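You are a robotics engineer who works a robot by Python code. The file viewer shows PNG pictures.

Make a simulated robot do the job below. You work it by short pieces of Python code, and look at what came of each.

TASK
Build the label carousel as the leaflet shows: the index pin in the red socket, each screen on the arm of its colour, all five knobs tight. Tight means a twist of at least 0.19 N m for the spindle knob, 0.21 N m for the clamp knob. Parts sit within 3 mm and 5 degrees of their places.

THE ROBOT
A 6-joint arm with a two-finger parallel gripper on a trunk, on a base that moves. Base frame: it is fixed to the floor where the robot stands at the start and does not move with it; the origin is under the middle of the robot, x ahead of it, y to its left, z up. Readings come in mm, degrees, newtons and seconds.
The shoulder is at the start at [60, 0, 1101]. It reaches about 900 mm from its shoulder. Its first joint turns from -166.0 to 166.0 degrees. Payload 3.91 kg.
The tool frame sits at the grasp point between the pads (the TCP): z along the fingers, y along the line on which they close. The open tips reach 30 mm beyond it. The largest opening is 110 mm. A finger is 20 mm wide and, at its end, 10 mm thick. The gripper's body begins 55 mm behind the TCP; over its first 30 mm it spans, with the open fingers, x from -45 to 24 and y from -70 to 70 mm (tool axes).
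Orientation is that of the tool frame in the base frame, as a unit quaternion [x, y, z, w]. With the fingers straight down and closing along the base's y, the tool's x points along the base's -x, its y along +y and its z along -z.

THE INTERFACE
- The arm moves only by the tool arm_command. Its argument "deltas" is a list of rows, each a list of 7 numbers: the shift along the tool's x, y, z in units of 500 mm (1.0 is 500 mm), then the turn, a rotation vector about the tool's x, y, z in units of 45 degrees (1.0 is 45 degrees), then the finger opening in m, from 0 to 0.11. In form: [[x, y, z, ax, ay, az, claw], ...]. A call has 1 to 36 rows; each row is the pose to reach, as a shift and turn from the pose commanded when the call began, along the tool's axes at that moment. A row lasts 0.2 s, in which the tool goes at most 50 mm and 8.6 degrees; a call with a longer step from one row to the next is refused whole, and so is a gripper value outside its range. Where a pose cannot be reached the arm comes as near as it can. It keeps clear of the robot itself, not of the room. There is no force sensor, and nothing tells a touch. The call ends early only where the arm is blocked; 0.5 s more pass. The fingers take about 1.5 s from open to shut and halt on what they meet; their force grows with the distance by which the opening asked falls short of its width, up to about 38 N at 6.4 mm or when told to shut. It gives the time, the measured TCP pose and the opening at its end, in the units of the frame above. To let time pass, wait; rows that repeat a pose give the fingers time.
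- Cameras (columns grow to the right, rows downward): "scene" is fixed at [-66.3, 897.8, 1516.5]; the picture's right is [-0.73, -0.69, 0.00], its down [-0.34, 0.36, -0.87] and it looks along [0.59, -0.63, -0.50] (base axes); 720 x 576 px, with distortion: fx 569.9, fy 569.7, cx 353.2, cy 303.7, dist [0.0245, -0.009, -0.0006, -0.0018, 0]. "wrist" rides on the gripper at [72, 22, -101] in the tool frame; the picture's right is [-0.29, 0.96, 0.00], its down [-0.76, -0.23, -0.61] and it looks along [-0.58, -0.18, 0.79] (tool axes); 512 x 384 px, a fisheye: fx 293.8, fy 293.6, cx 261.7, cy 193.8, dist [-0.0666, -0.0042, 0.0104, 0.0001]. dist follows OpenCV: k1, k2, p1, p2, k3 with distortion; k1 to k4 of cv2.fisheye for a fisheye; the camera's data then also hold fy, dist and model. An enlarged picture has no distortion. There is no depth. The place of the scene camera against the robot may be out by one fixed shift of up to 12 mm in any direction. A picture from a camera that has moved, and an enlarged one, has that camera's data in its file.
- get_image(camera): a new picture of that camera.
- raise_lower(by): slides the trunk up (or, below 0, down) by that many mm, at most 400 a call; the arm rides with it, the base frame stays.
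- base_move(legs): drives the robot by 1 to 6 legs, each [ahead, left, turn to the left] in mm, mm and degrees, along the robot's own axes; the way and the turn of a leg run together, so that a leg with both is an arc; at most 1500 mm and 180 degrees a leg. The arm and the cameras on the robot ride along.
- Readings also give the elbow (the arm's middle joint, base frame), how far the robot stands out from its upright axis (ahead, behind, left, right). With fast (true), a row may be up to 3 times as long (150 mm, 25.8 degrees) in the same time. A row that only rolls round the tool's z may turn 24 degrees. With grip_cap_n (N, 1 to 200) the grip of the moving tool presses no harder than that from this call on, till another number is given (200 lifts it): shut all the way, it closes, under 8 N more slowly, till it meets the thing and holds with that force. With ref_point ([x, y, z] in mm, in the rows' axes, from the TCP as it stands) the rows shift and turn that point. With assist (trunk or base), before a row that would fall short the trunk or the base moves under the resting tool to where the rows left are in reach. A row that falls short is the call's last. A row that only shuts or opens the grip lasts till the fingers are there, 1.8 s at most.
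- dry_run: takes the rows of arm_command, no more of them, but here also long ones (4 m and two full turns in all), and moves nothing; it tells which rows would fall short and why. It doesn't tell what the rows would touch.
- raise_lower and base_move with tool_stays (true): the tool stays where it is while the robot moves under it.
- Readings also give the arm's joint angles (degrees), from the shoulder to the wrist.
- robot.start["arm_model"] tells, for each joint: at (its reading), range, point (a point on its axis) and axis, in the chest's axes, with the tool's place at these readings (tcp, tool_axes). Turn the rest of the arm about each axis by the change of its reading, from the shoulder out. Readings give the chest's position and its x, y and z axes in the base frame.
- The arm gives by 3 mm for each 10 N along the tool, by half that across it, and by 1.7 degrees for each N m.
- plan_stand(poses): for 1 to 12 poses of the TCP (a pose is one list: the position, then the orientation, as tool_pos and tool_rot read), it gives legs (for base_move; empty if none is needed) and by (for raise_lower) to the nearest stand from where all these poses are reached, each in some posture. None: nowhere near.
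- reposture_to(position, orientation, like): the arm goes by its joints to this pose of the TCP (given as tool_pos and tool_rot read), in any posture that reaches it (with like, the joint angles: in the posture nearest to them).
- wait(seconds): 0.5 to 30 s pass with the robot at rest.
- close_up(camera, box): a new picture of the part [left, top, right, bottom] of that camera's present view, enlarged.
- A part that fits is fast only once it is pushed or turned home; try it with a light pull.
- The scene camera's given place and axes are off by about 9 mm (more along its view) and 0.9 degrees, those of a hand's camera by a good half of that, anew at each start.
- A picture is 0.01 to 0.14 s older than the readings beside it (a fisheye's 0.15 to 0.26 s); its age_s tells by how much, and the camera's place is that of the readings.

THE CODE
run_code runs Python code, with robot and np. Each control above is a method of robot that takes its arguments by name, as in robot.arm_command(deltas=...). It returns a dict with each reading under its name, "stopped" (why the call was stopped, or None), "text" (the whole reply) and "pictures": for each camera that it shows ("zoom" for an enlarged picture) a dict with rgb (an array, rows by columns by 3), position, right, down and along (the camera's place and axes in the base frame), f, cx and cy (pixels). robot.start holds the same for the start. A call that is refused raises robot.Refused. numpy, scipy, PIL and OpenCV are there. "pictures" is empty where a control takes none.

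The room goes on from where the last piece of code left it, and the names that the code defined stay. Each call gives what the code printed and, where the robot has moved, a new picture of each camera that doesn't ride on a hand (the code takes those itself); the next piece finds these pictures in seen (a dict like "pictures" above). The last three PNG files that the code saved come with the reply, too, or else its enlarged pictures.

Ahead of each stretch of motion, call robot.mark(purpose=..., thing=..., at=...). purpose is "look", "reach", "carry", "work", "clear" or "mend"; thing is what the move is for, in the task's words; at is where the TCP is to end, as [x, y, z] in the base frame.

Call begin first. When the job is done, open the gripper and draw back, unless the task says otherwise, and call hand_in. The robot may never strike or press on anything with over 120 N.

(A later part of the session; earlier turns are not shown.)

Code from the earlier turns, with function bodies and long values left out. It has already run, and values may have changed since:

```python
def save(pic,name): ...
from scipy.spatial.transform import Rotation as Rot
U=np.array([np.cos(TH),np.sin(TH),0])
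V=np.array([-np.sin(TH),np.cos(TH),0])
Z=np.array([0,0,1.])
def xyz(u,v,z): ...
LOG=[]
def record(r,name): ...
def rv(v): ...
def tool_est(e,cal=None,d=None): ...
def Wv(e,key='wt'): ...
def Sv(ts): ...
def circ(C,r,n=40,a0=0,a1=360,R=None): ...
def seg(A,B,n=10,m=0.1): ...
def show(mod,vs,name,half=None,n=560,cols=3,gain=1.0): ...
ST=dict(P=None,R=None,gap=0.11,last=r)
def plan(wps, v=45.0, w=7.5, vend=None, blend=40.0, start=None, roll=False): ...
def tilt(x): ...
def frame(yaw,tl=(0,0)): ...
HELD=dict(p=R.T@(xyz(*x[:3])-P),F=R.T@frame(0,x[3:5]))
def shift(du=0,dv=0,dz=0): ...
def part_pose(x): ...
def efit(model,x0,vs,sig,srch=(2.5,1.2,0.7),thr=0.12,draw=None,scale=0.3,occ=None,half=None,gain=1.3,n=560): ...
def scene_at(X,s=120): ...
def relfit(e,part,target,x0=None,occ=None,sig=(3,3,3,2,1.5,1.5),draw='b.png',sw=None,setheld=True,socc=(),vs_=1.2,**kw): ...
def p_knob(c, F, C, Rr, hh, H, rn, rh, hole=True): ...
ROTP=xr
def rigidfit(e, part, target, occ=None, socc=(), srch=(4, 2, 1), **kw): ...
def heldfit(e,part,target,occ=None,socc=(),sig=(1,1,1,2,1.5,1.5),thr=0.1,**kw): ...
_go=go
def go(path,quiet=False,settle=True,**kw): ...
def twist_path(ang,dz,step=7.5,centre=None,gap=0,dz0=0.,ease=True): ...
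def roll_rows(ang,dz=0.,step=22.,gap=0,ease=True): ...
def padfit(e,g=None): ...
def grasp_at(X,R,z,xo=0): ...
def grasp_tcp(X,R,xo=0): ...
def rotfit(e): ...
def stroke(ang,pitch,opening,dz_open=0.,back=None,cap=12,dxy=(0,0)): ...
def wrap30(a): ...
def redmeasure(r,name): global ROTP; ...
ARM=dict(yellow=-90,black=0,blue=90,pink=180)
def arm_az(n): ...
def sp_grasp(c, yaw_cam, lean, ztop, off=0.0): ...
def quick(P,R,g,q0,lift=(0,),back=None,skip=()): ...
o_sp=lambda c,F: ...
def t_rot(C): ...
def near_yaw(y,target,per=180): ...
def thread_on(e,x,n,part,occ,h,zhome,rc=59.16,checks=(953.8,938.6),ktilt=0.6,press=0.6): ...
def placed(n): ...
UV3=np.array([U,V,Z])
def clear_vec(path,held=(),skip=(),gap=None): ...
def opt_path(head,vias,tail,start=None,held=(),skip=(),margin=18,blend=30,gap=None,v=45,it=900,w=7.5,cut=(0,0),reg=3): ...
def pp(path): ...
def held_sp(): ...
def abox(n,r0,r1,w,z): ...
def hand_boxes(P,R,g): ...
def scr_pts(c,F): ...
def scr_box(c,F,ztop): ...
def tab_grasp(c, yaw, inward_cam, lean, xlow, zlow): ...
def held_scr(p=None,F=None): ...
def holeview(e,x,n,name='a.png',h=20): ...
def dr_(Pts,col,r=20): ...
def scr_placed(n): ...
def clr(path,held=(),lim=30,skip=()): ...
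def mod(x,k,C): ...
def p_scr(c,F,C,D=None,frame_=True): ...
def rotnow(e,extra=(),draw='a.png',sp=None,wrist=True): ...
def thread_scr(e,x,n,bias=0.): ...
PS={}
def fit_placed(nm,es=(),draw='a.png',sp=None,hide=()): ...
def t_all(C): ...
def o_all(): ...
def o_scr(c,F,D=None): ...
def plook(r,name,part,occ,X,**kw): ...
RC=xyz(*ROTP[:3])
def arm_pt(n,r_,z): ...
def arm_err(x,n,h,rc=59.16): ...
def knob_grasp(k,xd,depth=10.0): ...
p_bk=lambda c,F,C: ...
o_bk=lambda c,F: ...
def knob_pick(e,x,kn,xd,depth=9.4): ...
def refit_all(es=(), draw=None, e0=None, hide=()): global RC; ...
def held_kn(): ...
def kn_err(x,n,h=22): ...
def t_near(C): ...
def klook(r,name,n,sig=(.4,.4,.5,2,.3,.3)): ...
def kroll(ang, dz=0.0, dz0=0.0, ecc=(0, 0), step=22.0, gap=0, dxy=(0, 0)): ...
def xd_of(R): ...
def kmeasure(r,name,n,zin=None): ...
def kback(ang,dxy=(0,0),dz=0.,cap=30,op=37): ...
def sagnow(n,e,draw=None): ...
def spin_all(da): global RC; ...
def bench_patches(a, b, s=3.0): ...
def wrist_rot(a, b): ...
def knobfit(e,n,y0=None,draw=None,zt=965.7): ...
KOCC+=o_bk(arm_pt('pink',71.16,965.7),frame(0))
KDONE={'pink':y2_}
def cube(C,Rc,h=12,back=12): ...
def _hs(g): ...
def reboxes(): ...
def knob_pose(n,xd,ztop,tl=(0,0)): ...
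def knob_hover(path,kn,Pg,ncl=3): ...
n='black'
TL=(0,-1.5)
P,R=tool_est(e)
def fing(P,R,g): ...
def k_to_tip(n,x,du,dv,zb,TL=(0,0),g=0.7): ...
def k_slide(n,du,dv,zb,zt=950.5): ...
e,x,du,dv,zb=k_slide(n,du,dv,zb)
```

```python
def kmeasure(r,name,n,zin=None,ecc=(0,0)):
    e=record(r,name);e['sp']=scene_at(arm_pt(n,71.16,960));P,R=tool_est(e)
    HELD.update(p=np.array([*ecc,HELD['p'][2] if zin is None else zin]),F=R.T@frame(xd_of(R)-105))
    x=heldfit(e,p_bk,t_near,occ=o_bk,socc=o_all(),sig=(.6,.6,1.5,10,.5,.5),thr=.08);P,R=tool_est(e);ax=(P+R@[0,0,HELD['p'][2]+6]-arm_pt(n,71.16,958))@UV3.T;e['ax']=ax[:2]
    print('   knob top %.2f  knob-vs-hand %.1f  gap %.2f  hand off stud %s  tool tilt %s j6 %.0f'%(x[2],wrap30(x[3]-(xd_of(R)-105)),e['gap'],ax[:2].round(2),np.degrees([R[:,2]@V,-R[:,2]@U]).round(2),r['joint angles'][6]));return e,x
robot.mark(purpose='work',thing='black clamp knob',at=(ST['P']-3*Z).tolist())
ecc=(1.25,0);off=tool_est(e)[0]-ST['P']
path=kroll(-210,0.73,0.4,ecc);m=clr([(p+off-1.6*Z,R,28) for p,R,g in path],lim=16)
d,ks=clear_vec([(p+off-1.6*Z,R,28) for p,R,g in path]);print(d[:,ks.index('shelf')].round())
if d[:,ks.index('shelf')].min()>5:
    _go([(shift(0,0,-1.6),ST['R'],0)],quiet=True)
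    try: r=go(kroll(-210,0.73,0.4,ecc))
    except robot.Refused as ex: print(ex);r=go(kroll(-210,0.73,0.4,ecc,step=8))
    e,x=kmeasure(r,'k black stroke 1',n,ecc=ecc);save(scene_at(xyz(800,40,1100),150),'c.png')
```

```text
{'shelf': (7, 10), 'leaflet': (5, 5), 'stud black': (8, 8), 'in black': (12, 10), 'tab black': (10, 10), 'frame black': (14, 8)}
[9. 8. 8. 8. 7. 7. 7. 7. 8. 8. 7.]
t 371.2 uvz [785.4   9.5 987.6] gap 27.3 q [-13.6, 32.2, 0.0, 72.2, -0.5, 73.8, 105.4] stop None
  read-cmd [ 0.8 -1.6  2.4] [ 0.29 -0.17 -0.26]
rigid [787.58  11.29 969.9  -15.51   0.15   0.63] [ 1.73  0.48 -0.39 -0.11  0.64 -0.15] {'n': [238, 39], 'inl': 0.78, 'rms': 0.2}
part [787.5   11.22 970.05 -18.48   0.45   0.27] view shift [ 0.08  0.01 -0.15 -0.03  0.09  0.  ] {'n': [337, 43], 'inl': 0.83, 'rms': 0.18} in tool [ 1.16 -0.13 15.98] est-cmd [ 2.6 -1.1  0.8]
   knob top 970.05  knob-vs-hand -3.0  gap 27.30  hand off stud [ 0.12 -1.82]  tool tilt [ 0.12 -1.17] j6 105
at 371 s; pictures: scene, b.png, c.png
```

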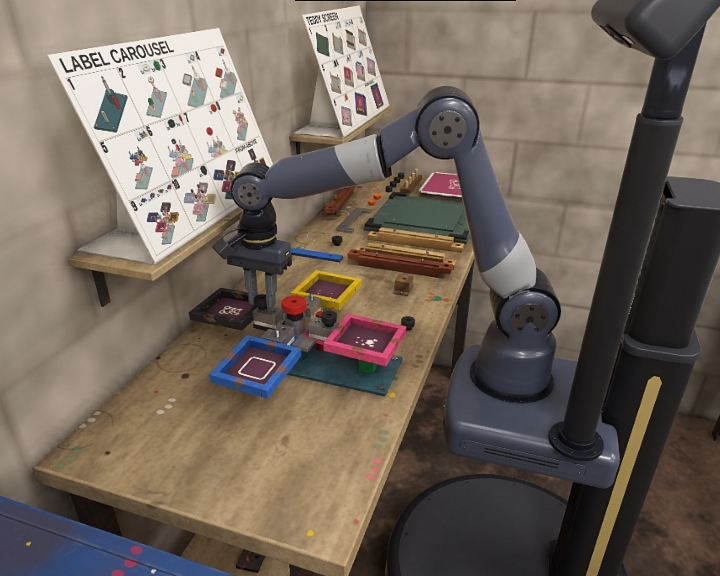

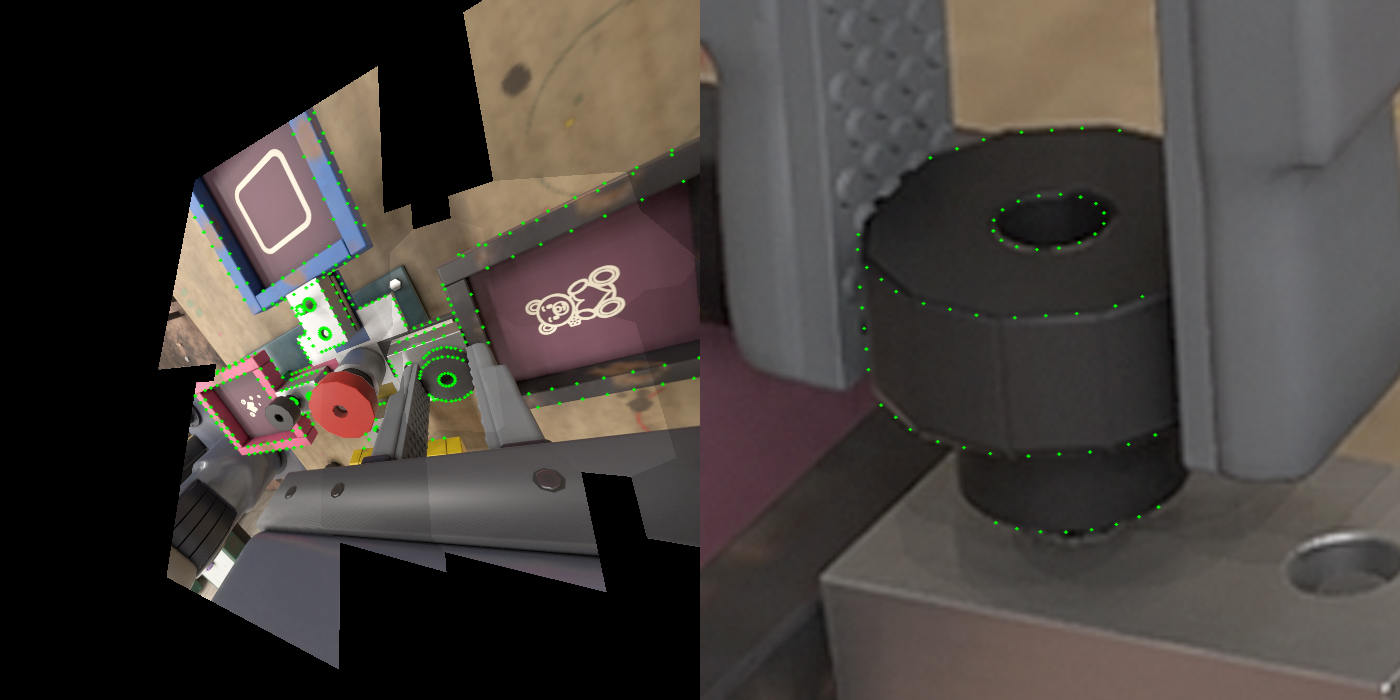

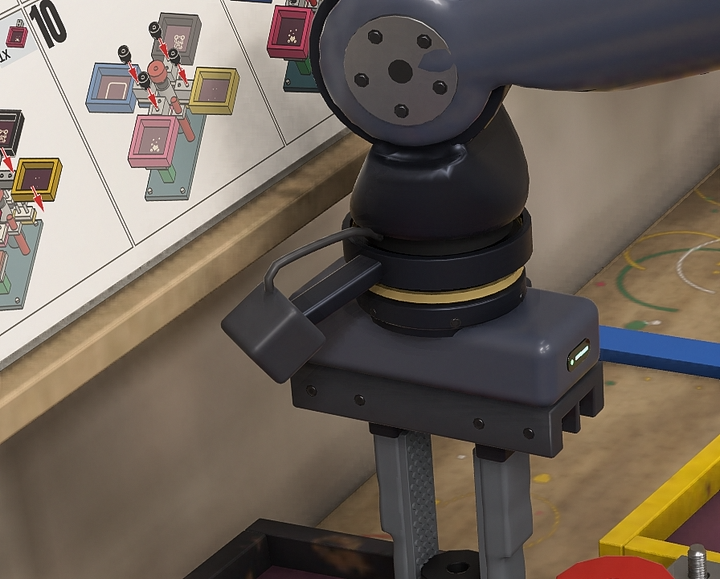

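```python
def recentre(e,base,g=0.6):
    P,R=tool_est(e);d=(R@np.r_[HELD['p'][:2],0]+g*(P-ST['P']-base))@UV3.T;d=np.clip(d[:2],-2,2);print('   shift',d.round(2));return tuple(d)
base=off.copy();first=True
for i in range(2,6):
    dxy=recentre(e,base) if first or np.hypot(*HELD['p'][:2])>0.7 else (0,0);first=False
    r=kback(210,dxy,cap=20);r=go(kroll(-210,0.73),quiet=True);e,x=kmeasure(r,'k black stroke %d'%i,n)
    if r['stopped'] or x[2]<967 or np.hypot(*HELD['p'][:2])>2.5: break
```

```text
shift [0.32 0.95]
rigid [787.58  11.68 969.1  -14.9    0.08   0.48] [ 1.23  2.39 -2.01 -0.11  0.48  0.65] {'n': [253, 24], 'inl': 0.79, 'rms': 0.19}
part [787.44  11.24 969.22 -18.65   0.35   0.33] view shift [ 0.09  0.1  -0.13 -0.02  0.04  0.04] {'n': [334, 58], 'inl': 0.86, 'rms': 0.17} in tool [-0.53 -0.21 15.73] est-cmd [ 2.4 -0.2  0.5]
   knob top 969.22  knob-vs-hand -3.8  gap 29.00  hand off stud [ 0.15 -0.12]  tool tilt [-0.05 -1.1 ] j6 106
rigid [787.66  11.78 968.65 -15.34   0.05   0.53] [ 2.89  0.43 -1.66 -0.17  0.5   0.1 ] {'n': [263, 13], 'inl': 0.77, 'rms': 0.18}
part [787.3   11.32 968.81 -15.88   0.32   0.5 ] view shift [-0.   -0.01 -0.11 -0.02  0.03  0.01] {'n': [327, 52], 'inl': 0.83, 'rms': 0.17} in tool [-0.46 -0.35 15.45] est-cmd [ 2.4 -0.2  0.5]
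   knob top 968.81  knob-vs-hand -0.6  gap 28.50  hand off stud [ 0.14 -0.12]  tool tilt [-0.03 -1.  ] j6 106
rigid [787.66  11.36 967.58 -15.45   0.03   0.68] [ 1.8   0.77 -2.08 -0.24  0.64  0.11] {'n': [287, 27], 'inl': 0.85, 'rms': 0.18}
part [787.46  11.26 967.76 -19.74   0.4    0.55] view shift [ 0.05 -0.01 -0.12 -0.02  0.04  0.  ] {'n': [342, 51], 'inl': 0.88, 'rms': 0.17} in tool [-0.09 -0.22 15.15] est-cmd [ 2.4 -0.6 -0.1]
   knob top 967.76  knob-vs-hand -4.3  gap 27.00  hand off stud [ 0.17 -0.56]  tool tilt [-0.22 -0.97] j6 106
rigid [787.65  11.39 967.57 -15.08   0.06   0.42] [ 1.4   0.06 -1.97 -0.11  0.41  0.29] {'n': [291, 24], 'inl': 0.82, 'rms': 0.18}
part [787.51  11.36 967.13 -21.92   0.48   0.27] view shift [ 0.06 -0.05  0.05  0.03  0.02 -0.  ] {'n': [336, 54], 'inl': 0.86, 'rms': 0.17} in tool [ 0.01 -0.2  15.63] est-cmd [ 2.4 -0.6  0.5]
   knob top 967.13  knob-vs-hand -6.8  gap 29.10  hand off stud [ 0.2  -0.56]  tool tilt [-0.21 -1.  ] j6 106
at 399 s; pictures: scene, b.png
```

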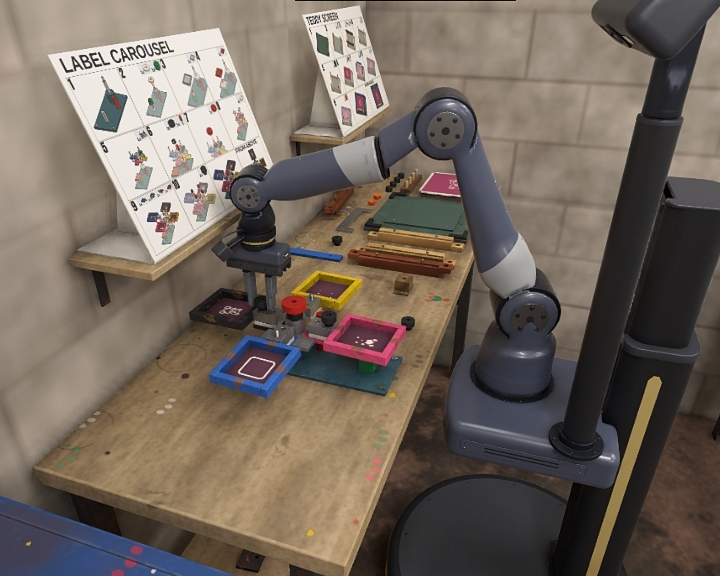

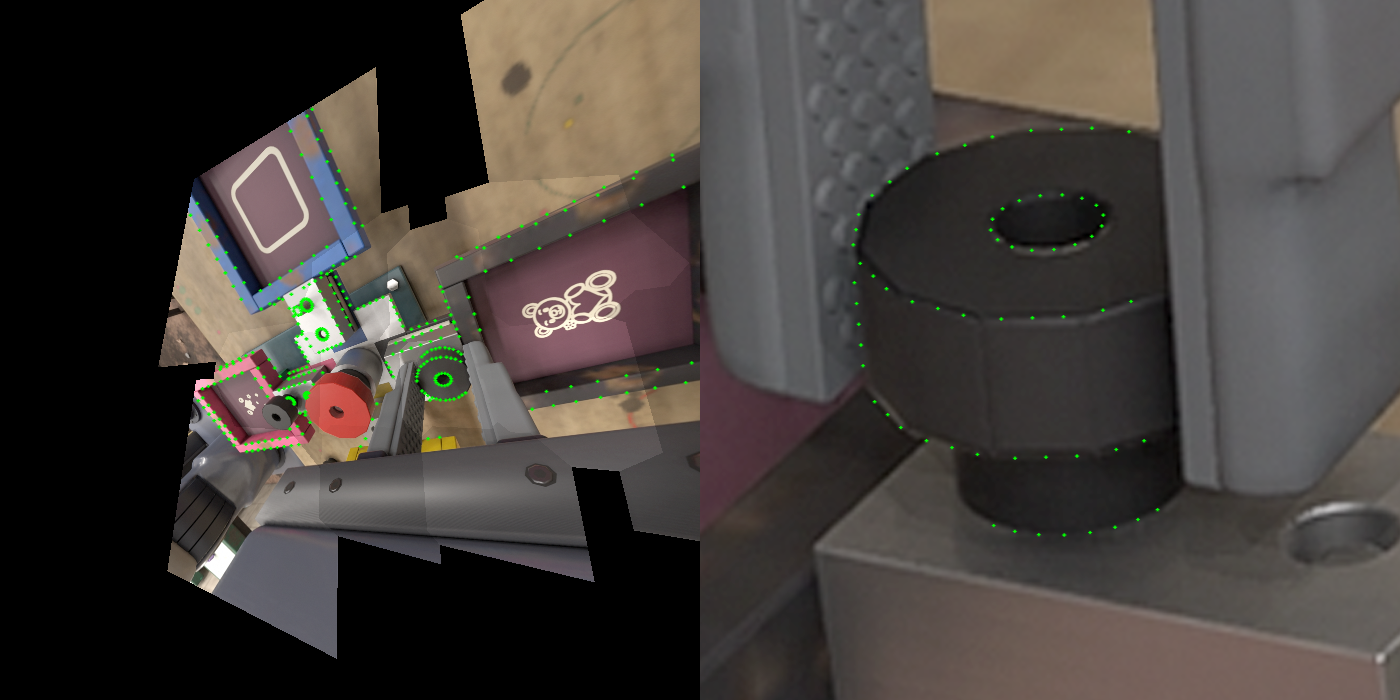

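```python
r=kback(210,cap=20);r=go(kroll(-210,0.73),quiet=True);e,x=kmeasure(r,'k black stroke 6',n);sg=sagnow(n,e);refit_all()
```

```text
rigid [787.79  11.51 966.63 -14.73  -0.04   0.73] [ 2.54  0.8  -2.23 -0.32  0.65  0.85] {'n': [232, 15], 'inl': 0.66, 'rms': 0.18}
part [787.67  11.68 967.16 -19.18   0.4    0.49] view shift [-0.03  0.11 -0.5  -0.06  0.1   0.07] {'n': [310, 39], 'inl': 0.77, 'rms': 0.19} in tool [ 0.06 -0.05 14.6 ] est-cmd [ 2.5 -0.3  0.2]
   knob top 967.16  knob-vs-hand -4.5  gap 28.80  hand off stud [ 0.16 -0.29]  tool tilt [-0.28 -0.55] j6 106
   black screen sag 0.84 tab top 944.39 {'n': [71, 58], 'inl': 0.68, 'rms': 0.17}
rotor [716.41  15.3  915.34 -93.24   0.1   -0.78] {'n': [41, 78, 93, 101, 126], 'inl': 0.85, 'rms': 0.15}
   pink radial,side,lift,yaw,roll,sag [-0.26  0.23  0.22 -0.47 -0.17  0.09]
   black radial,side,lift,yaw,roll,sag [-0.32 -0.02  0.76 -0.38 -0.05  1.62]
   yellow radial,side,lift,yaw,roll,sag [-0.12 -0.22  1.15 -0.54  0.07  2.48]
   blue radial,side,lift,yaw,roll,sag [-0.52  0.19  1.24  0.03 -0.12  2.55]
at 406 s; pictures: scene, b.png
```

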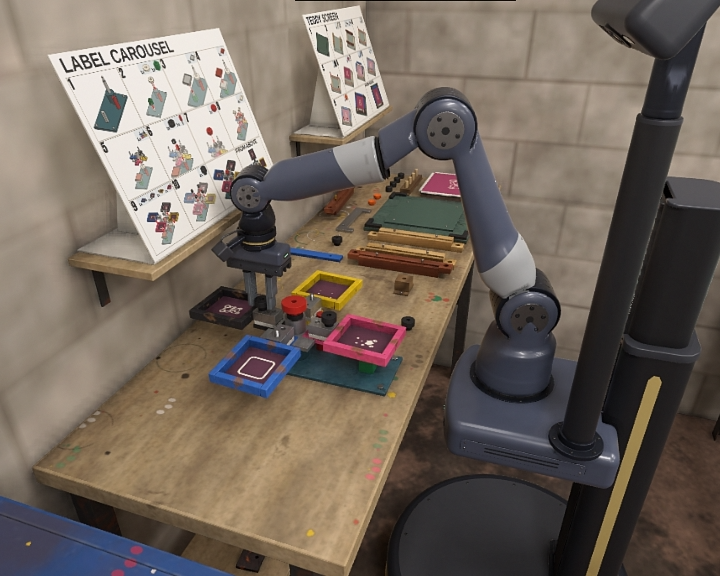

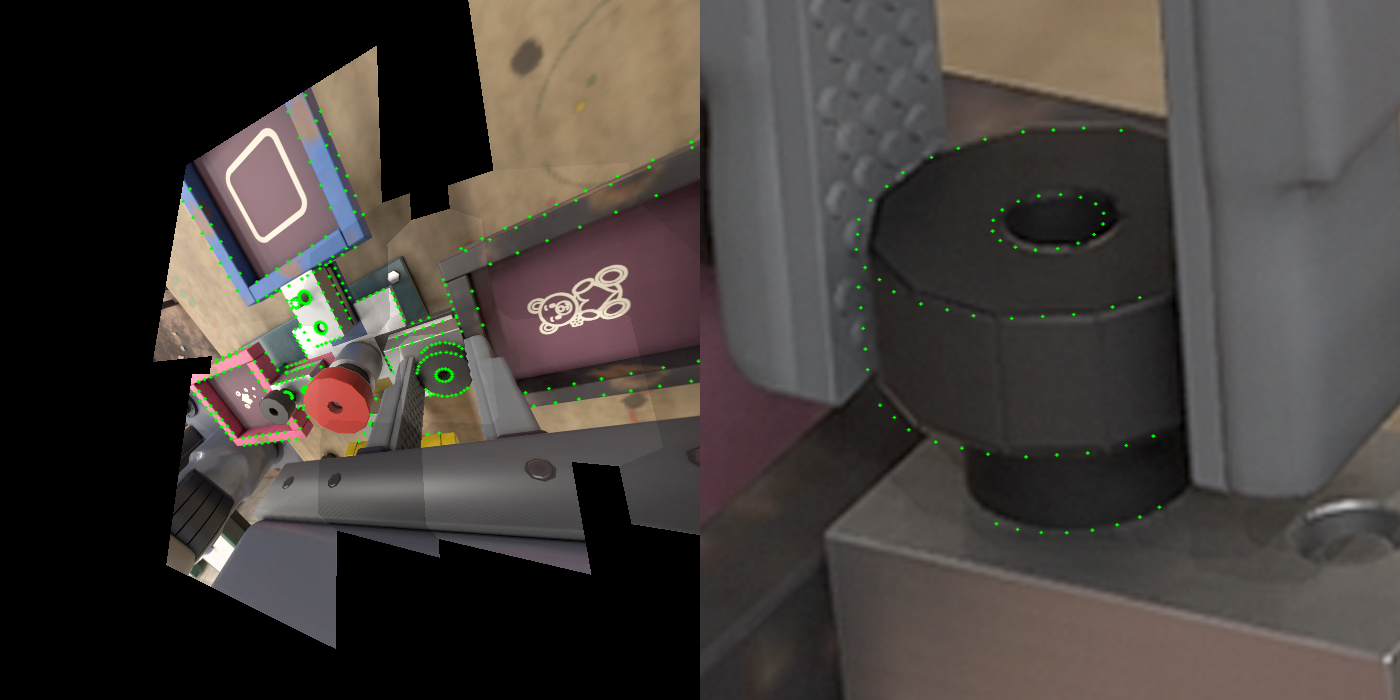

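```python
def kstate(r,name,n,draw='a.png'):
    e=record(r,name);e['sp']=scene_at(arm_pt(n,71.16,960));P,R=tool_est(e)
    kb=o_bk(arm_pt(n,71.16,966),frame(0))
    refit_all(hide=kb);y=knobfit(e,n,draw=draw,zt=(part_pose(PS[n])[0]+12*part_pose(PS[n])[1][:,0])[2]+22.1);return e,y
def relsag(n):
    G=part_pose(ROTP)[1]@rv([0,0,ARM[n]+90]);return np.degrees(Rot.from_matrix(G.T@part_pose(PS[n])[1]).as_rotvec())[1]
def preset_sag(n,sg):
    c0,F0=part_pose(PS[n]);piv=c0+F0@[24,0,-20];F1=F0@rv([0,sg-relsag(n),0]);c1=piv-F1@[24,0,-20];z=F1[:,2];PS[n]=np.r_[c1@UV3.T,PS[n][3],np.degrees(-z@V),np.degrees(z@U)]
r=kback(210,(-.3,0),cap=200);r=go(kroll(-150,0.55));preset_sag(n,0.25);e,y=kstate(r,'k black stroke 7',n);print('sag',relsag(n))
```

```text
t 411.9 uvz [785.3  11.  982.6] gap 26.9 q [-13.8, 32.8, 0.0, 72.0, -0.7, 73.8, 45.4] stop None
  read-cmd [ 0.5 -1.   1.6] [-0.24  0.12 -0.1 ]
rotor [716.37  15.27 915.32 -92.68   0.47  -0.84] {'n': [52, 105, 101, 81, 125], 'inl': 0.89, 'rms': 0.16}
   pink radial,side,lift,yaw,roll,sag [-0.19  0.23  0.33 -0.46 -0.02 -0.09]
   black radial,side,lift,yaw,roll,sag [-0.26  0.01 -0.19 -0.29  0.05  0.18]
   yellow radial,side,lift,yaw,roll,sag [-0.25 -0.16  0.95 -0.41 -0.08  2.71]
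   blue radial,side,lift,yaw,roll,sag [-0.55  0.19  1.17  0.11 -0.02  2.45]
   knob [786.43  11.11 966.18  65.15   0.02   0.02] in tool [-0.23 -0.07 17.16] vs hand -9.8 vs rotor 7.8 {'n': [142, 0], 'inl': 0.39, 'rms': 0.19}
sag 0.17787642660366418
at 412 s; pictures: scene, a.png
```

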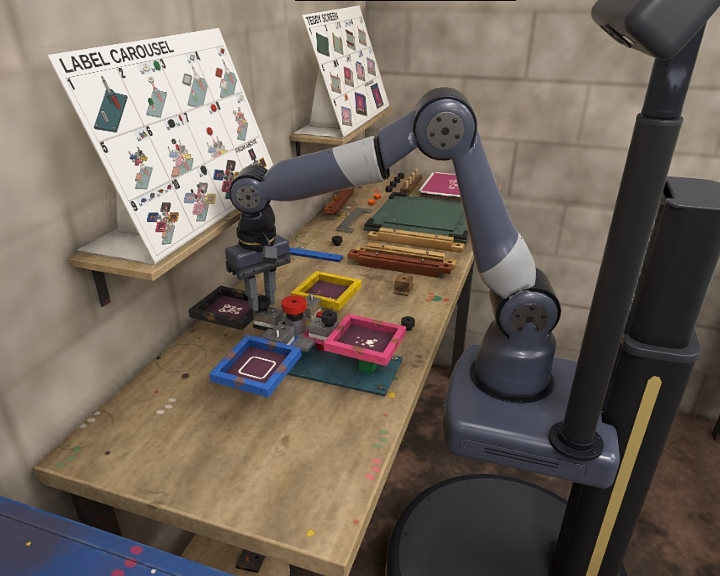

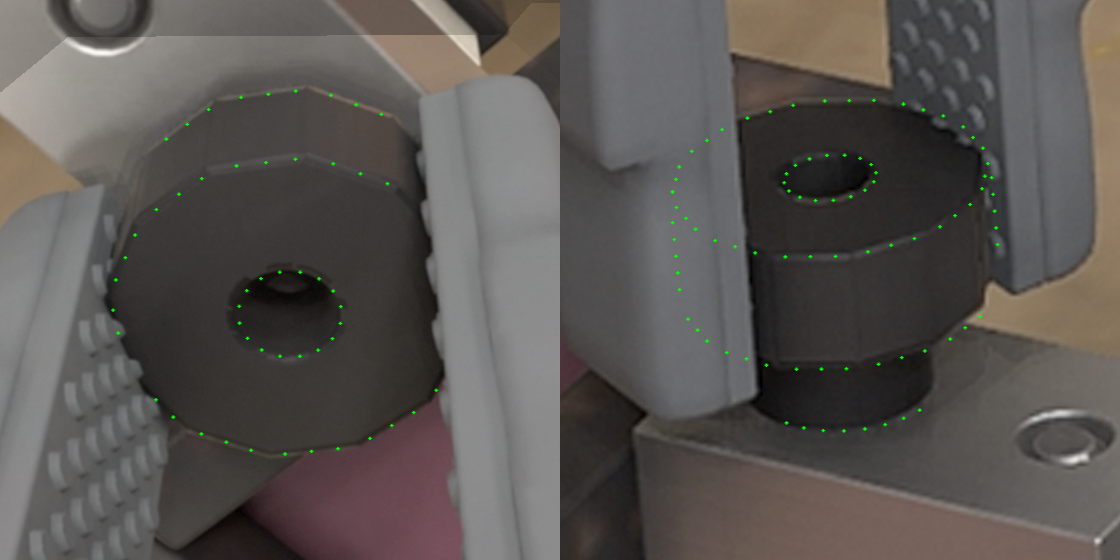

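```python
def inhand(e,z0=None,draw=None,verbose=True):
    P,R=tool_est(e);vs=[Wv(e)];z0=z0 or HELD['p'][2];res=[]
    def m(x,k,C):
        F=R@rv([180,0,0])@rv([0,0,-105+x[3]]);c=P+R@x[:3];return p_knob(c,F,C,15.0,12.0,22.0,9.0,4.28,hole=False)
    for x0 in(-2,2):
        y,o=efit(m,[x0,0,z0,0],vs,[3,.5,1,10],occ=hand_boxes(P,R,28.5),thr=.05,srch=(3,1.5));res.append((sum(o['n']),y))
    y0=max(res,key=lambda a:a[0])[1];res=[]
    for a in np.arange(-12,15,6.):
        y,o=efit(m,[*y0[:3],a],vs,[1,.5,1,30],occ=hand_boxes(P,R,28.5),thr=.05,srch=(1,.7,.6,.6),scale=.12);res.append((sum(o['n']),-o['rms'],y))
    y=max(res,key=lambda a:a[:2])[2]
    if draw: efit(m,y,vs,[.01]*4,occ=hand_boxes(P,R,28.5),thr=.05,srch=(.6,),draw=draw,gain=1.8,n=700)
    if verbose: print('   %s: in hand'%e['name'],y[:3].round(2),'lag %.1f'%wrap30(y[3]),[(a[0],round(wrap30(a[2][3]),1)) for a in res])
    return y
for a in LOG[-8:-1]: inhand(a,16)
for nm in('k pink regrip 2','k pink twist','k pink stroke 5','k1 grip'): inhand([a for a in LOG if a['name']==nm][-1],17.5)
y=inhand(e,16,draw='a.png')
```

```text
k down black: in hand [ 0.41 -0.15 17.64] lag -0.1 [(26, np.float64(0.1)), (27, np.float64(-0.1)), (26, np.float64(-0.2)), (20, np.float64(0.1)), (17, np.float64(11.9))]
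   k black stroke 1: in hand [ 0.69 -0.36 17.21] lag -3.9 [(28, np.float64(-3.9)), (28, np.float64(-3.3)), (28, np.float64(-3.3)), (28, np.float64(-3.8)), (16, np.float64(13.1))]
   k black stroke 2: in hand [-1.09 -0.39 16.99] lag -5.6 [(27, np.float64(-5.6)), (27, np.float64(-5.5)), (27, np.float64(-5.6)), (28, np.float64(-5.6)), (21, np.float64(-11.9))]
   k black stroke 3: in hand [-1.11 -0.37 17.09] lag -3.5 [(30, np.float64(-3.5)), (31, np.float64(-3.5)), (30, np.float64(-3.5)), (30, np.float64(-3.4)), (16, np.float64(12.8))]
   k black stroke 4: in hand [-0.62 -0.41 16.51] lag -6.0 [(27, np.float64(-6.0)), (26, np.float64(-6.0)), (27, np.float64(-5.9)), (26, np.float64(-5.9)), (15, np.float64(12.6))]
   k black stroke 5: in hand [-0.55 -0.37 17.06] lag -8.0 [(27, np.float64(-8.0)), (27, np.float64(-8.0)), (27, np.float64(-7.9)), (26, np.float64(-3.0)), (16, np.float64(12.3))]
   k black stroke 6: in hand [-0.8  -0.41 16.71] lag -7.2 [(25, np.float64(-7.2)), (26, np.float64(-7.2)), (25, np.float64(-7.2)), (23, np.float64(-6.8)), (19, np.float64(12.6))]
   k pink regrip 2: in hand [-1.27 -0.41 18.53] lag 1.9 [(23, np.float64(-0.5)), (25, np.float64(1.9)), (24, np.float64(1.9)), (24, np.float64(1.9)), (13, np.float64(9.5))]
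   k pink twist: in hand [ 0.59 -0.33 17.74] lag 11.8 [(21, np.float64(11.8)), (17, np.float64(-14.2)), (21, np.float64(9.6)), (20, np.float64(9.5)), (19, np.float64(11.8))]
   k pink stroke 5: in hand [-0.29 -0.38 19.69] lag 0.2 [(23, np.float64(-0.3)), (24, np.float64(0.2)), (23, np.float64(0.2)), (24, np.float64(0.2)), (13, np.float64(11.8))]
   k1 grip: in hand [ 0.85 -0.21 17.19] lag -0.4 [(24, np.float64(-1.0)), (24, np.float64(-0.4)), (24, np.float64(-0.4)), (24, np.float64(-0.3)), (18, np.float64(9.7))]
   k black stroke 7: in hand [-0.14 -0.45 17.48] lag -7.4 [(20, np.float64(-7.4)), (20, np.float64(-7.4)), (20, np.float64(-7.4)), (15, np.float64(7.9)), (16, np.float64(12.1))]
at 412 s; pictures: a.png
```

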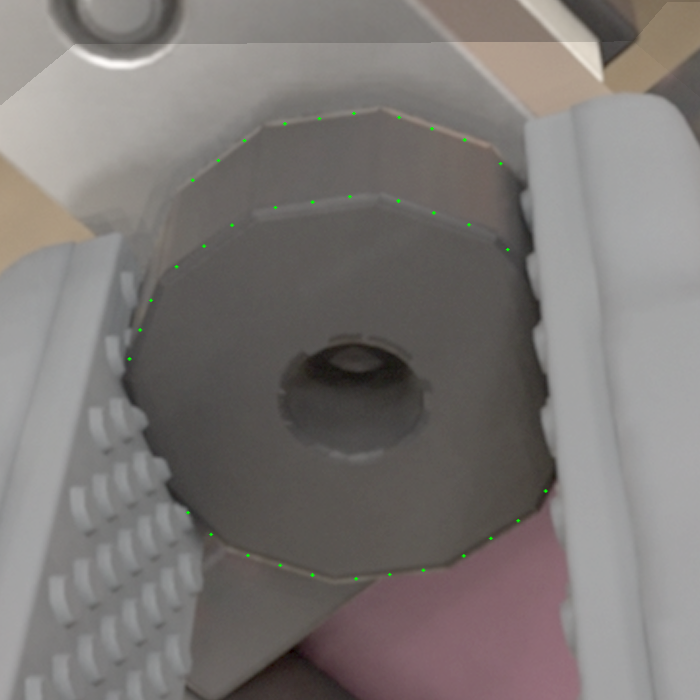

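```python
r=go(kroll(-32,0.05,step=11));e=record(r,'k black tighten');e['sp']=scene_at(arm_pt(n,71.16,960));y=inhand(e,16.5,draw='a.png')
preset_sag(n,0.05);refit_all(hide=o_bk(arm_pt(n,71.16,966),frame(0)))
```

```text
t 413.2 uvz [785.1  10.8 983. ] gap 26.9 q [-13.8, 32.9, 0.0, 71.9, -0.9, 74.3, 77.0] stop None
  read-cmd [ 0.3 -1.3  2. ] [-0.6   0.24  0.35]
   k black tighten: in hand [-0.09 -0.41 17.3 ] lag -7.6 [(27, np.float64(-7.6)), (27, np.float64(-7.7)), (27, np.float64(-7.6)), (12, np.float64(7.7)), (15, np.float64(12.0))]
rotor [716.43  15.29 915.3  -92.88   0.44  -1.06] {'n': [55, 106, 101, 97, 125], 'inl': 0.88, 'rms': 0.15}
   pink radial,side,lift,yaw,roll,sag [-0.18  0.22  0.32 -0.38 -0.07 -0.08]
   black radial,side,lift,yaw,roll,sag [-0.23  0.01 -0.27 -0.31  0.03  0.07]
   yellow radial,side,lift,yaw,roll,sag [-0.29 -0.13  0.96 -0.57 -0.05  2.61]
   blue radial,side,lift,yaw,roll,sag [-0.54  0.17  1.17  0.18 -0.03  2.45]
at 413 s; pictures: scene, a.png
```

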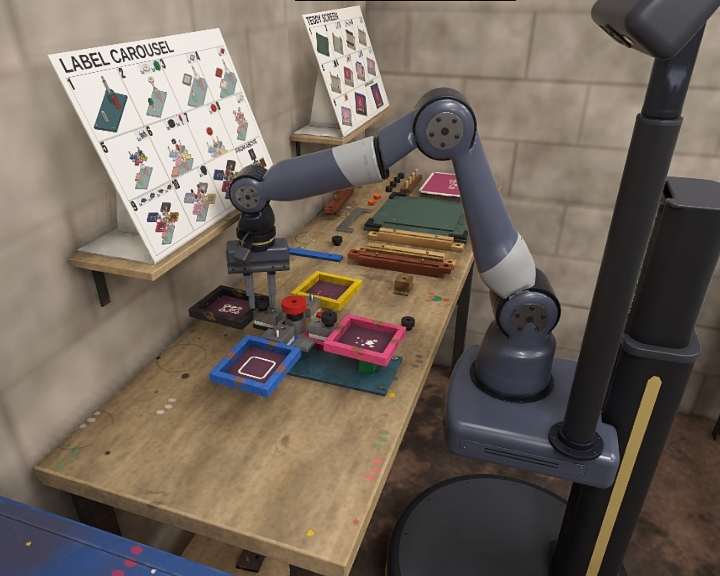

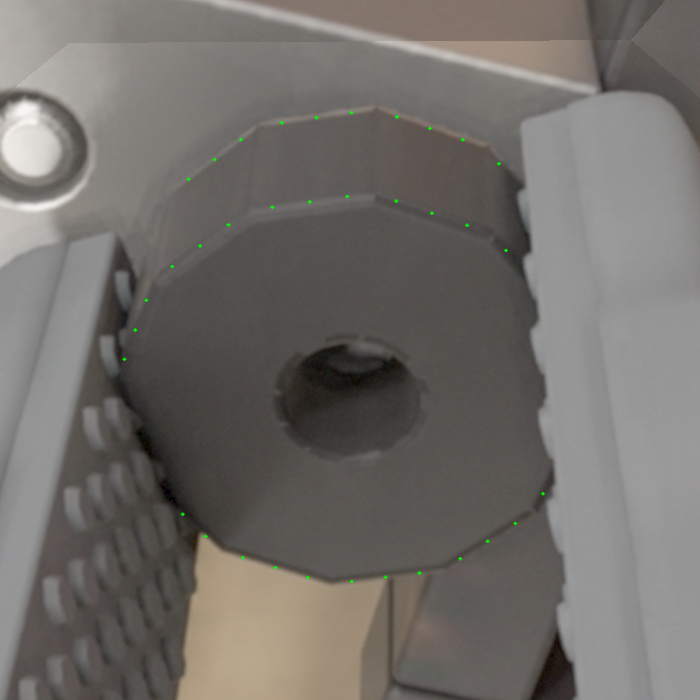

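```python
eprev=e
r=go(kroll(-24,0.25,step=9));e=record(r,'k black tighten 2');e['sp']=scene_at(arm_pt(n,71.16,960));y=inhand(e,16.5,draw='a.png')
refit_all(hide=o_bk(arm_pt(n,71.16,966),frame(0)))
```

```text
t 414.5 uvz [784.    9.2 983.2] gap 26.9 q [-13.7, 32.7, 0.0, 72.2, -0.8, 73.9, 100.6] stop None
  read-cmd [-0.8 -2.9  2.5] [-0.28 -0.05  0.73]
   k black tighten 2: in hand [-0.1  -0.35 16.93] lag -6.2 [(22, np.float64(-5.3)), (24, np.float64(-6.0)), (25, np.float64(-6.2)), (25, np.float64(-5.9)), (15, np.float64(12.4))]
rotor [716.57  15.22 915.34 -93.75   0.08  -1.07] {'n': [49, 109, 88, 103, 118], 'inl': 0.89, 'rms': 0.15}
   pink radial,side,lift,yaw,roll,sag [-0.21  0.23  0.33 -0.5   0.05 -0.05]
   black radial,side,lift,yaw,roll,sag [-0.3  -0.01 -0.04 -0.32 -0.09  0.02]
   yellow radial,side,lift,yaw,roll,sag [-0.22 -0.12  1.19 -0.72 -0.01  2.5 ]
   blue radial,side,lift,yaw,roll,sag [-0.5   0.15  1.22  0.21 -0.06  2.5 ]
at 415 s; pictures: scene, a.png
```

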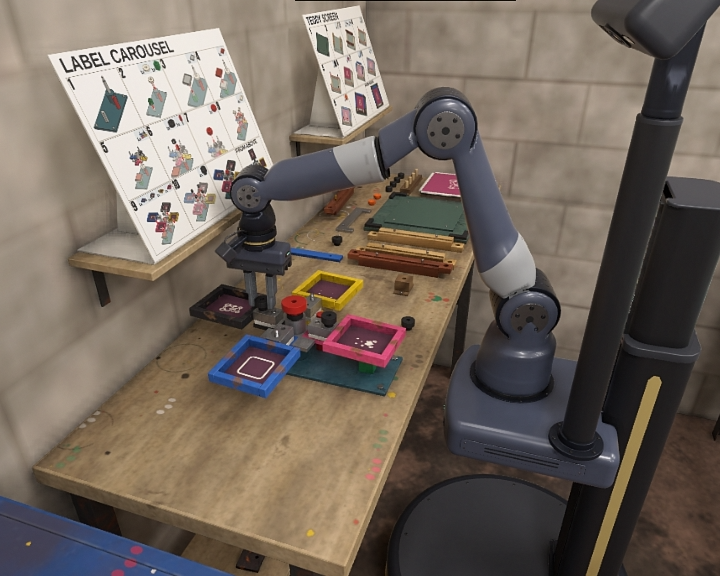

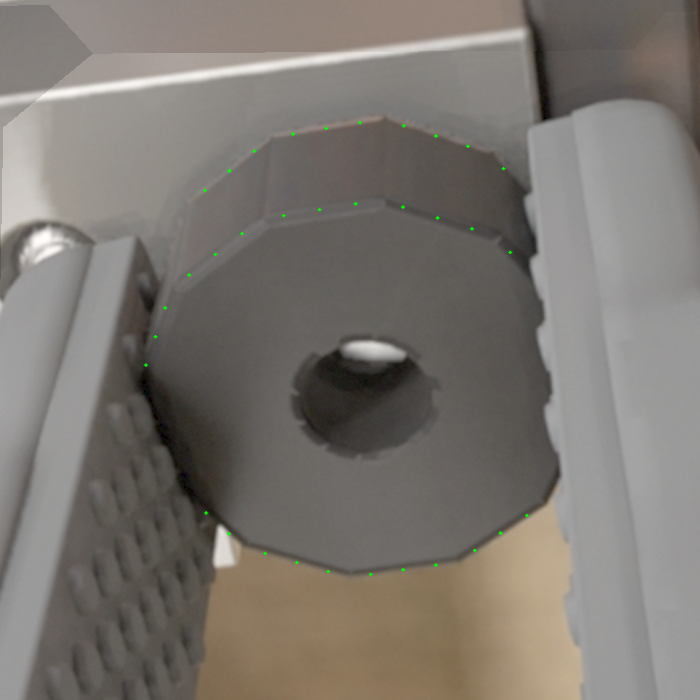

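```python
def release_torque(e1,name):
    r=go([(ST['P'],ST['R'],38)]*2,settle=False,quiet=True);e=record(r,name);e['sp']=scene_at(arm_pt(n,71.16,960))
    # start from the loaded record's pose, then match the bench
    P1,R1=tool_est(e1);e['d']=np.zeros(6);P,R=tool_est(e);e['d']=np.r_[P1-P,np.degrees(Rot.from_matrix(R1@R.T).as_rotvec())]
    t=wrist_rot(e1,e);print('spring-back %.2f deg -> %.2f Nm'%(-t,-t/1.7));return e,-t/1.7
kb=o_bk(arm_pt(n,71.16,966),frame(0))
for it in range(3): xr_,o=rigidfit(e,None,t_near,socc=o_all()+kb,srch=(4,2,1,.7) if it==0 else (1.5,.7),thr=.08);print(xr_,o)
e1=e;e,T=release_torque(e1,'k black released');refit_all(hide=kb);y=inhand(e,16.5)
```

```text
[ 0.91  0.05 -0.54 -0.04  0.08  0.14] {'n': [307, 0], 'inl': 0.84, 'rms': 0.16}
[ 0.01  0.01 -0.   -0.01  0.    0.01] {'n': [312, 0], 'inl': 0.86, 'rms': 0.16}
[-0.    0.02  0.01 -0.01 -0.    0.  ] {'n': [312, 0], 'inl': 0.86, 'rms': 0.16}
   hand moved [-0.65  1.21 -0.2 ] turn [ 0.18 -0.15 -1.02] n 47 med res mm 0.02
spring-back 1.02 deg -> 0.60 Nm
rotor [715.94  14.68 915.4  -93.72   0.18   0.37] {'n': [8, 42, 34, 30, 33], 'inl': 0.34, 'rms': 0.17}
   pink radial,side,lift,yaw,roll,sag [-0.15  0.27  1.1   0.19  0.68  1.84]
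   black radial,side,lift,yaw,roll,sag [-0.74 -0.18  1.35  0.98  0.2  -0.37]
   yellow radial,side,lift,yaw,roll,sag [-0.1  -0.22  0.89 -1.82 -1.37  2.41]
   blue radial,side,lift,yaw,roll,sag [-0.41  0.19  0.41  0.63  1.42  2.74]
   k black released: in hand [ 3.25  1.91 17.6 ] lag -1.4 [(30, np.float64(-1.4)), (30, np.float64(-1.4)), (30, np.float64(-1.3)), (30, np.float64(-1.4)), (15, np.float64(11.7))]
at 415 s; pictures: scene, 2731_zoom.png, 2732_zoom.png, 2733_zoom.png
```

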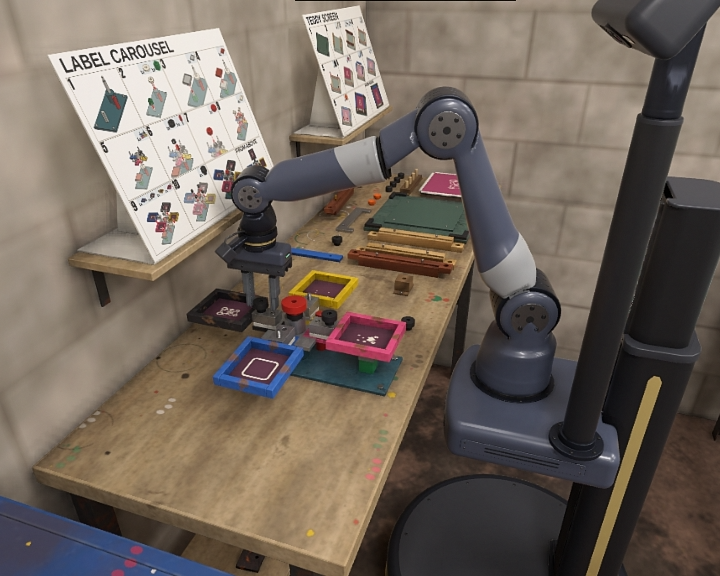

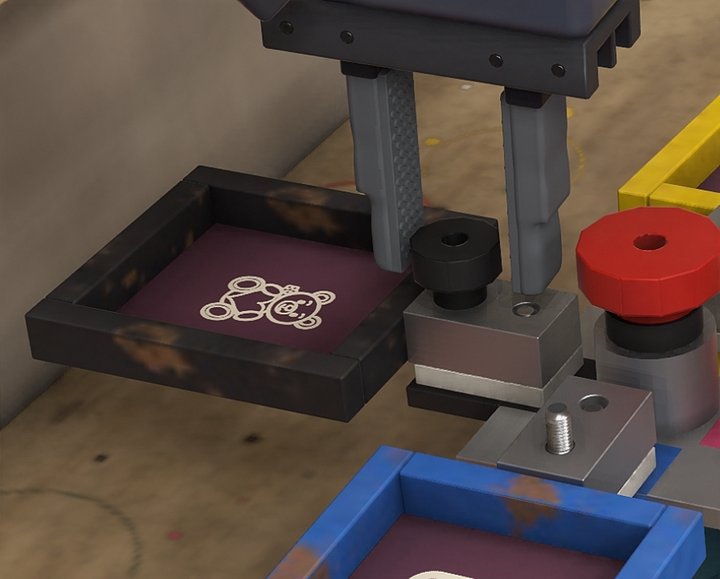

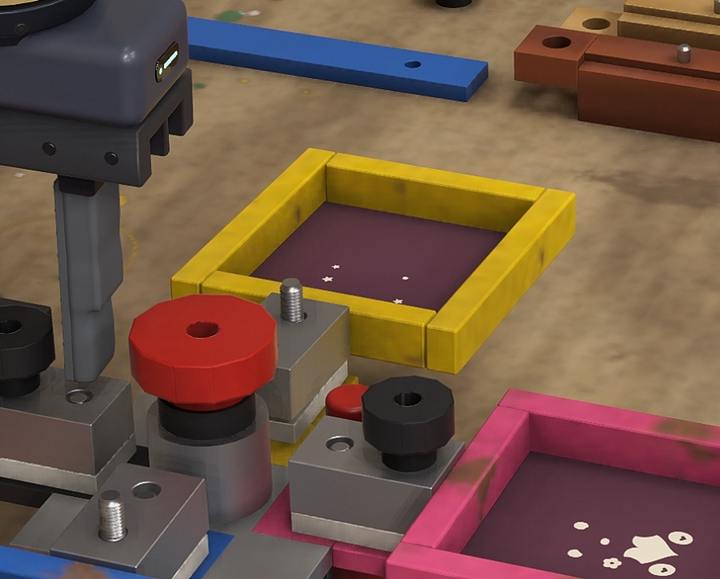

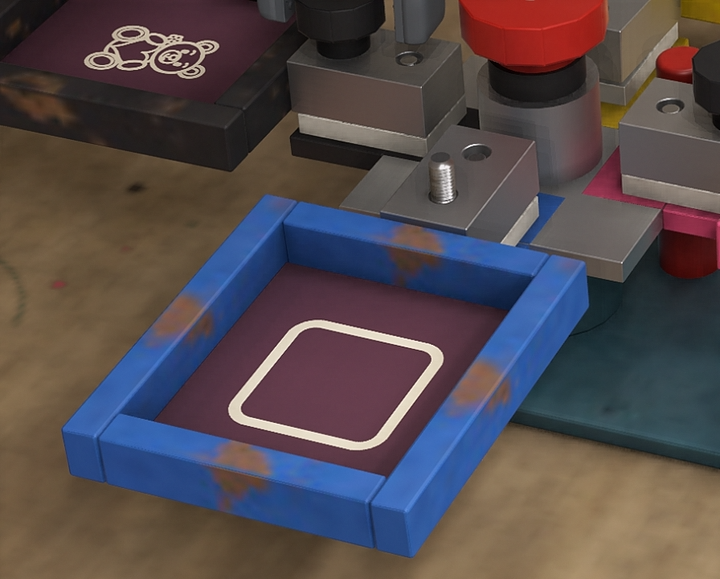

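```python
def reset_models(yaw,tl=(0,0)):
    global RC
    ROTP[:6]=[716.45,15.4,915.34,yaw,*tl];RC=xyz(*ROTP[:3]);c,F=part_pose(ROTP)
    for k in PS:
        G=F@rv([0,0,ARM[k]+90]);y=[-.2,0,.2,-.3,0,0] if k in KDONE else [-.45,0,1.1,0,0,2.5]
        Fs=G@rv([y[4],y[5],y[3]]);cs=c+G@[59.16+y[0],y[1],8+y[2]]+20*Fs[:,2];z=Fs[:,2];t=[np.degrees(-z@V),np.degrees(z@U)];xx=tilt(t).T@Fs[:,0];PS[k]=np.r_[cs@UV3.T,np.degrees(np.arctan2(xx@V,xx@U)),t]
    KOCC[:]=sum([o_bk(arm_pt(k,71.16,965.7),frame(0)) for k in KDONE],[])
def find_rotor(e0=None,hide=(),draw=None,rng=np.arange(-95,-85.9,1.)):
    e0=e0 or LOG[-1];reset_models(-91);sp={k:Sv(scene_at(arm_pt(k,114,933),130)) for k in('blue','pink','black')};best=[];hb=hand_boxes(*tool_est(e0),e0['gap'])+list(hide)
    for yw in rng:
        reset_models(yw);cnt=0
        for k,v in sp.items():
            y,o=efit(lambda x,j,C:p_scr(*part_pose(x),C),PS[k],[v],[.15,.15,.3,.3,.4,.4],occ=o_scr(*part_pose(PS[k]))+hb,thr=.08,srch=(1.2,));cnt+=sum(o['n'])
        best.append((cnt,yw))
    print([(a,int(b)) for a,b in best]);reset_models(max(best)[1]);refit_all(e0=e0,hide=hide,draw=draw);KOCC[:]=sum([o_bk(arm_pt(k,71.16,965.7),frame(0)) for k in KDONE],[]);reboxes()
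KDONE['black']=None;find_rotor(draw='a.png')
e['d']=e['d'].copy();y=knobfit(e,n,draw='b.png')
```

```text
[(102, -95), (130, -94), (130, -93), (157, -92), (284, -91), (330, -90), (293, -89), (173, -88), (119, -87), (106, -86)]
rotor [716.54  15.37 915.33 -89.86  -0.07  -0.02] {'n': [48, 104, 98, 92, 122], 'inl': 0.85, 'rms': 0.16}
   pink radial,side,lift,yaw,roll,sag [-0.27  0.03  0.37 -0.41 -0.08  0.01]
   black radial,side,lift,yaw,roll,sag [-0.12  0.04 -0.22 -0.29  0.04  0.02]
   yellow radial,side,lift,yaw,roll,sag [-0.41 -0.02  1.03 -1.32  0.    2.58]
   blue radial,side,lift,yaw,roll,sag [-0.56  0.01  1.19 -0.6  -0.05  2.43]
   knob [787.96  15.21 965.33 -13.8    0.08   0.02] in tool [ 3.77  2.3  16.71] vs hand -2.5 vs rotor -13.9 {'n': [282, 0], 'inl': 0.83, 'rms': 0.17}
at 415 s; pictures: a.png, b.png
```

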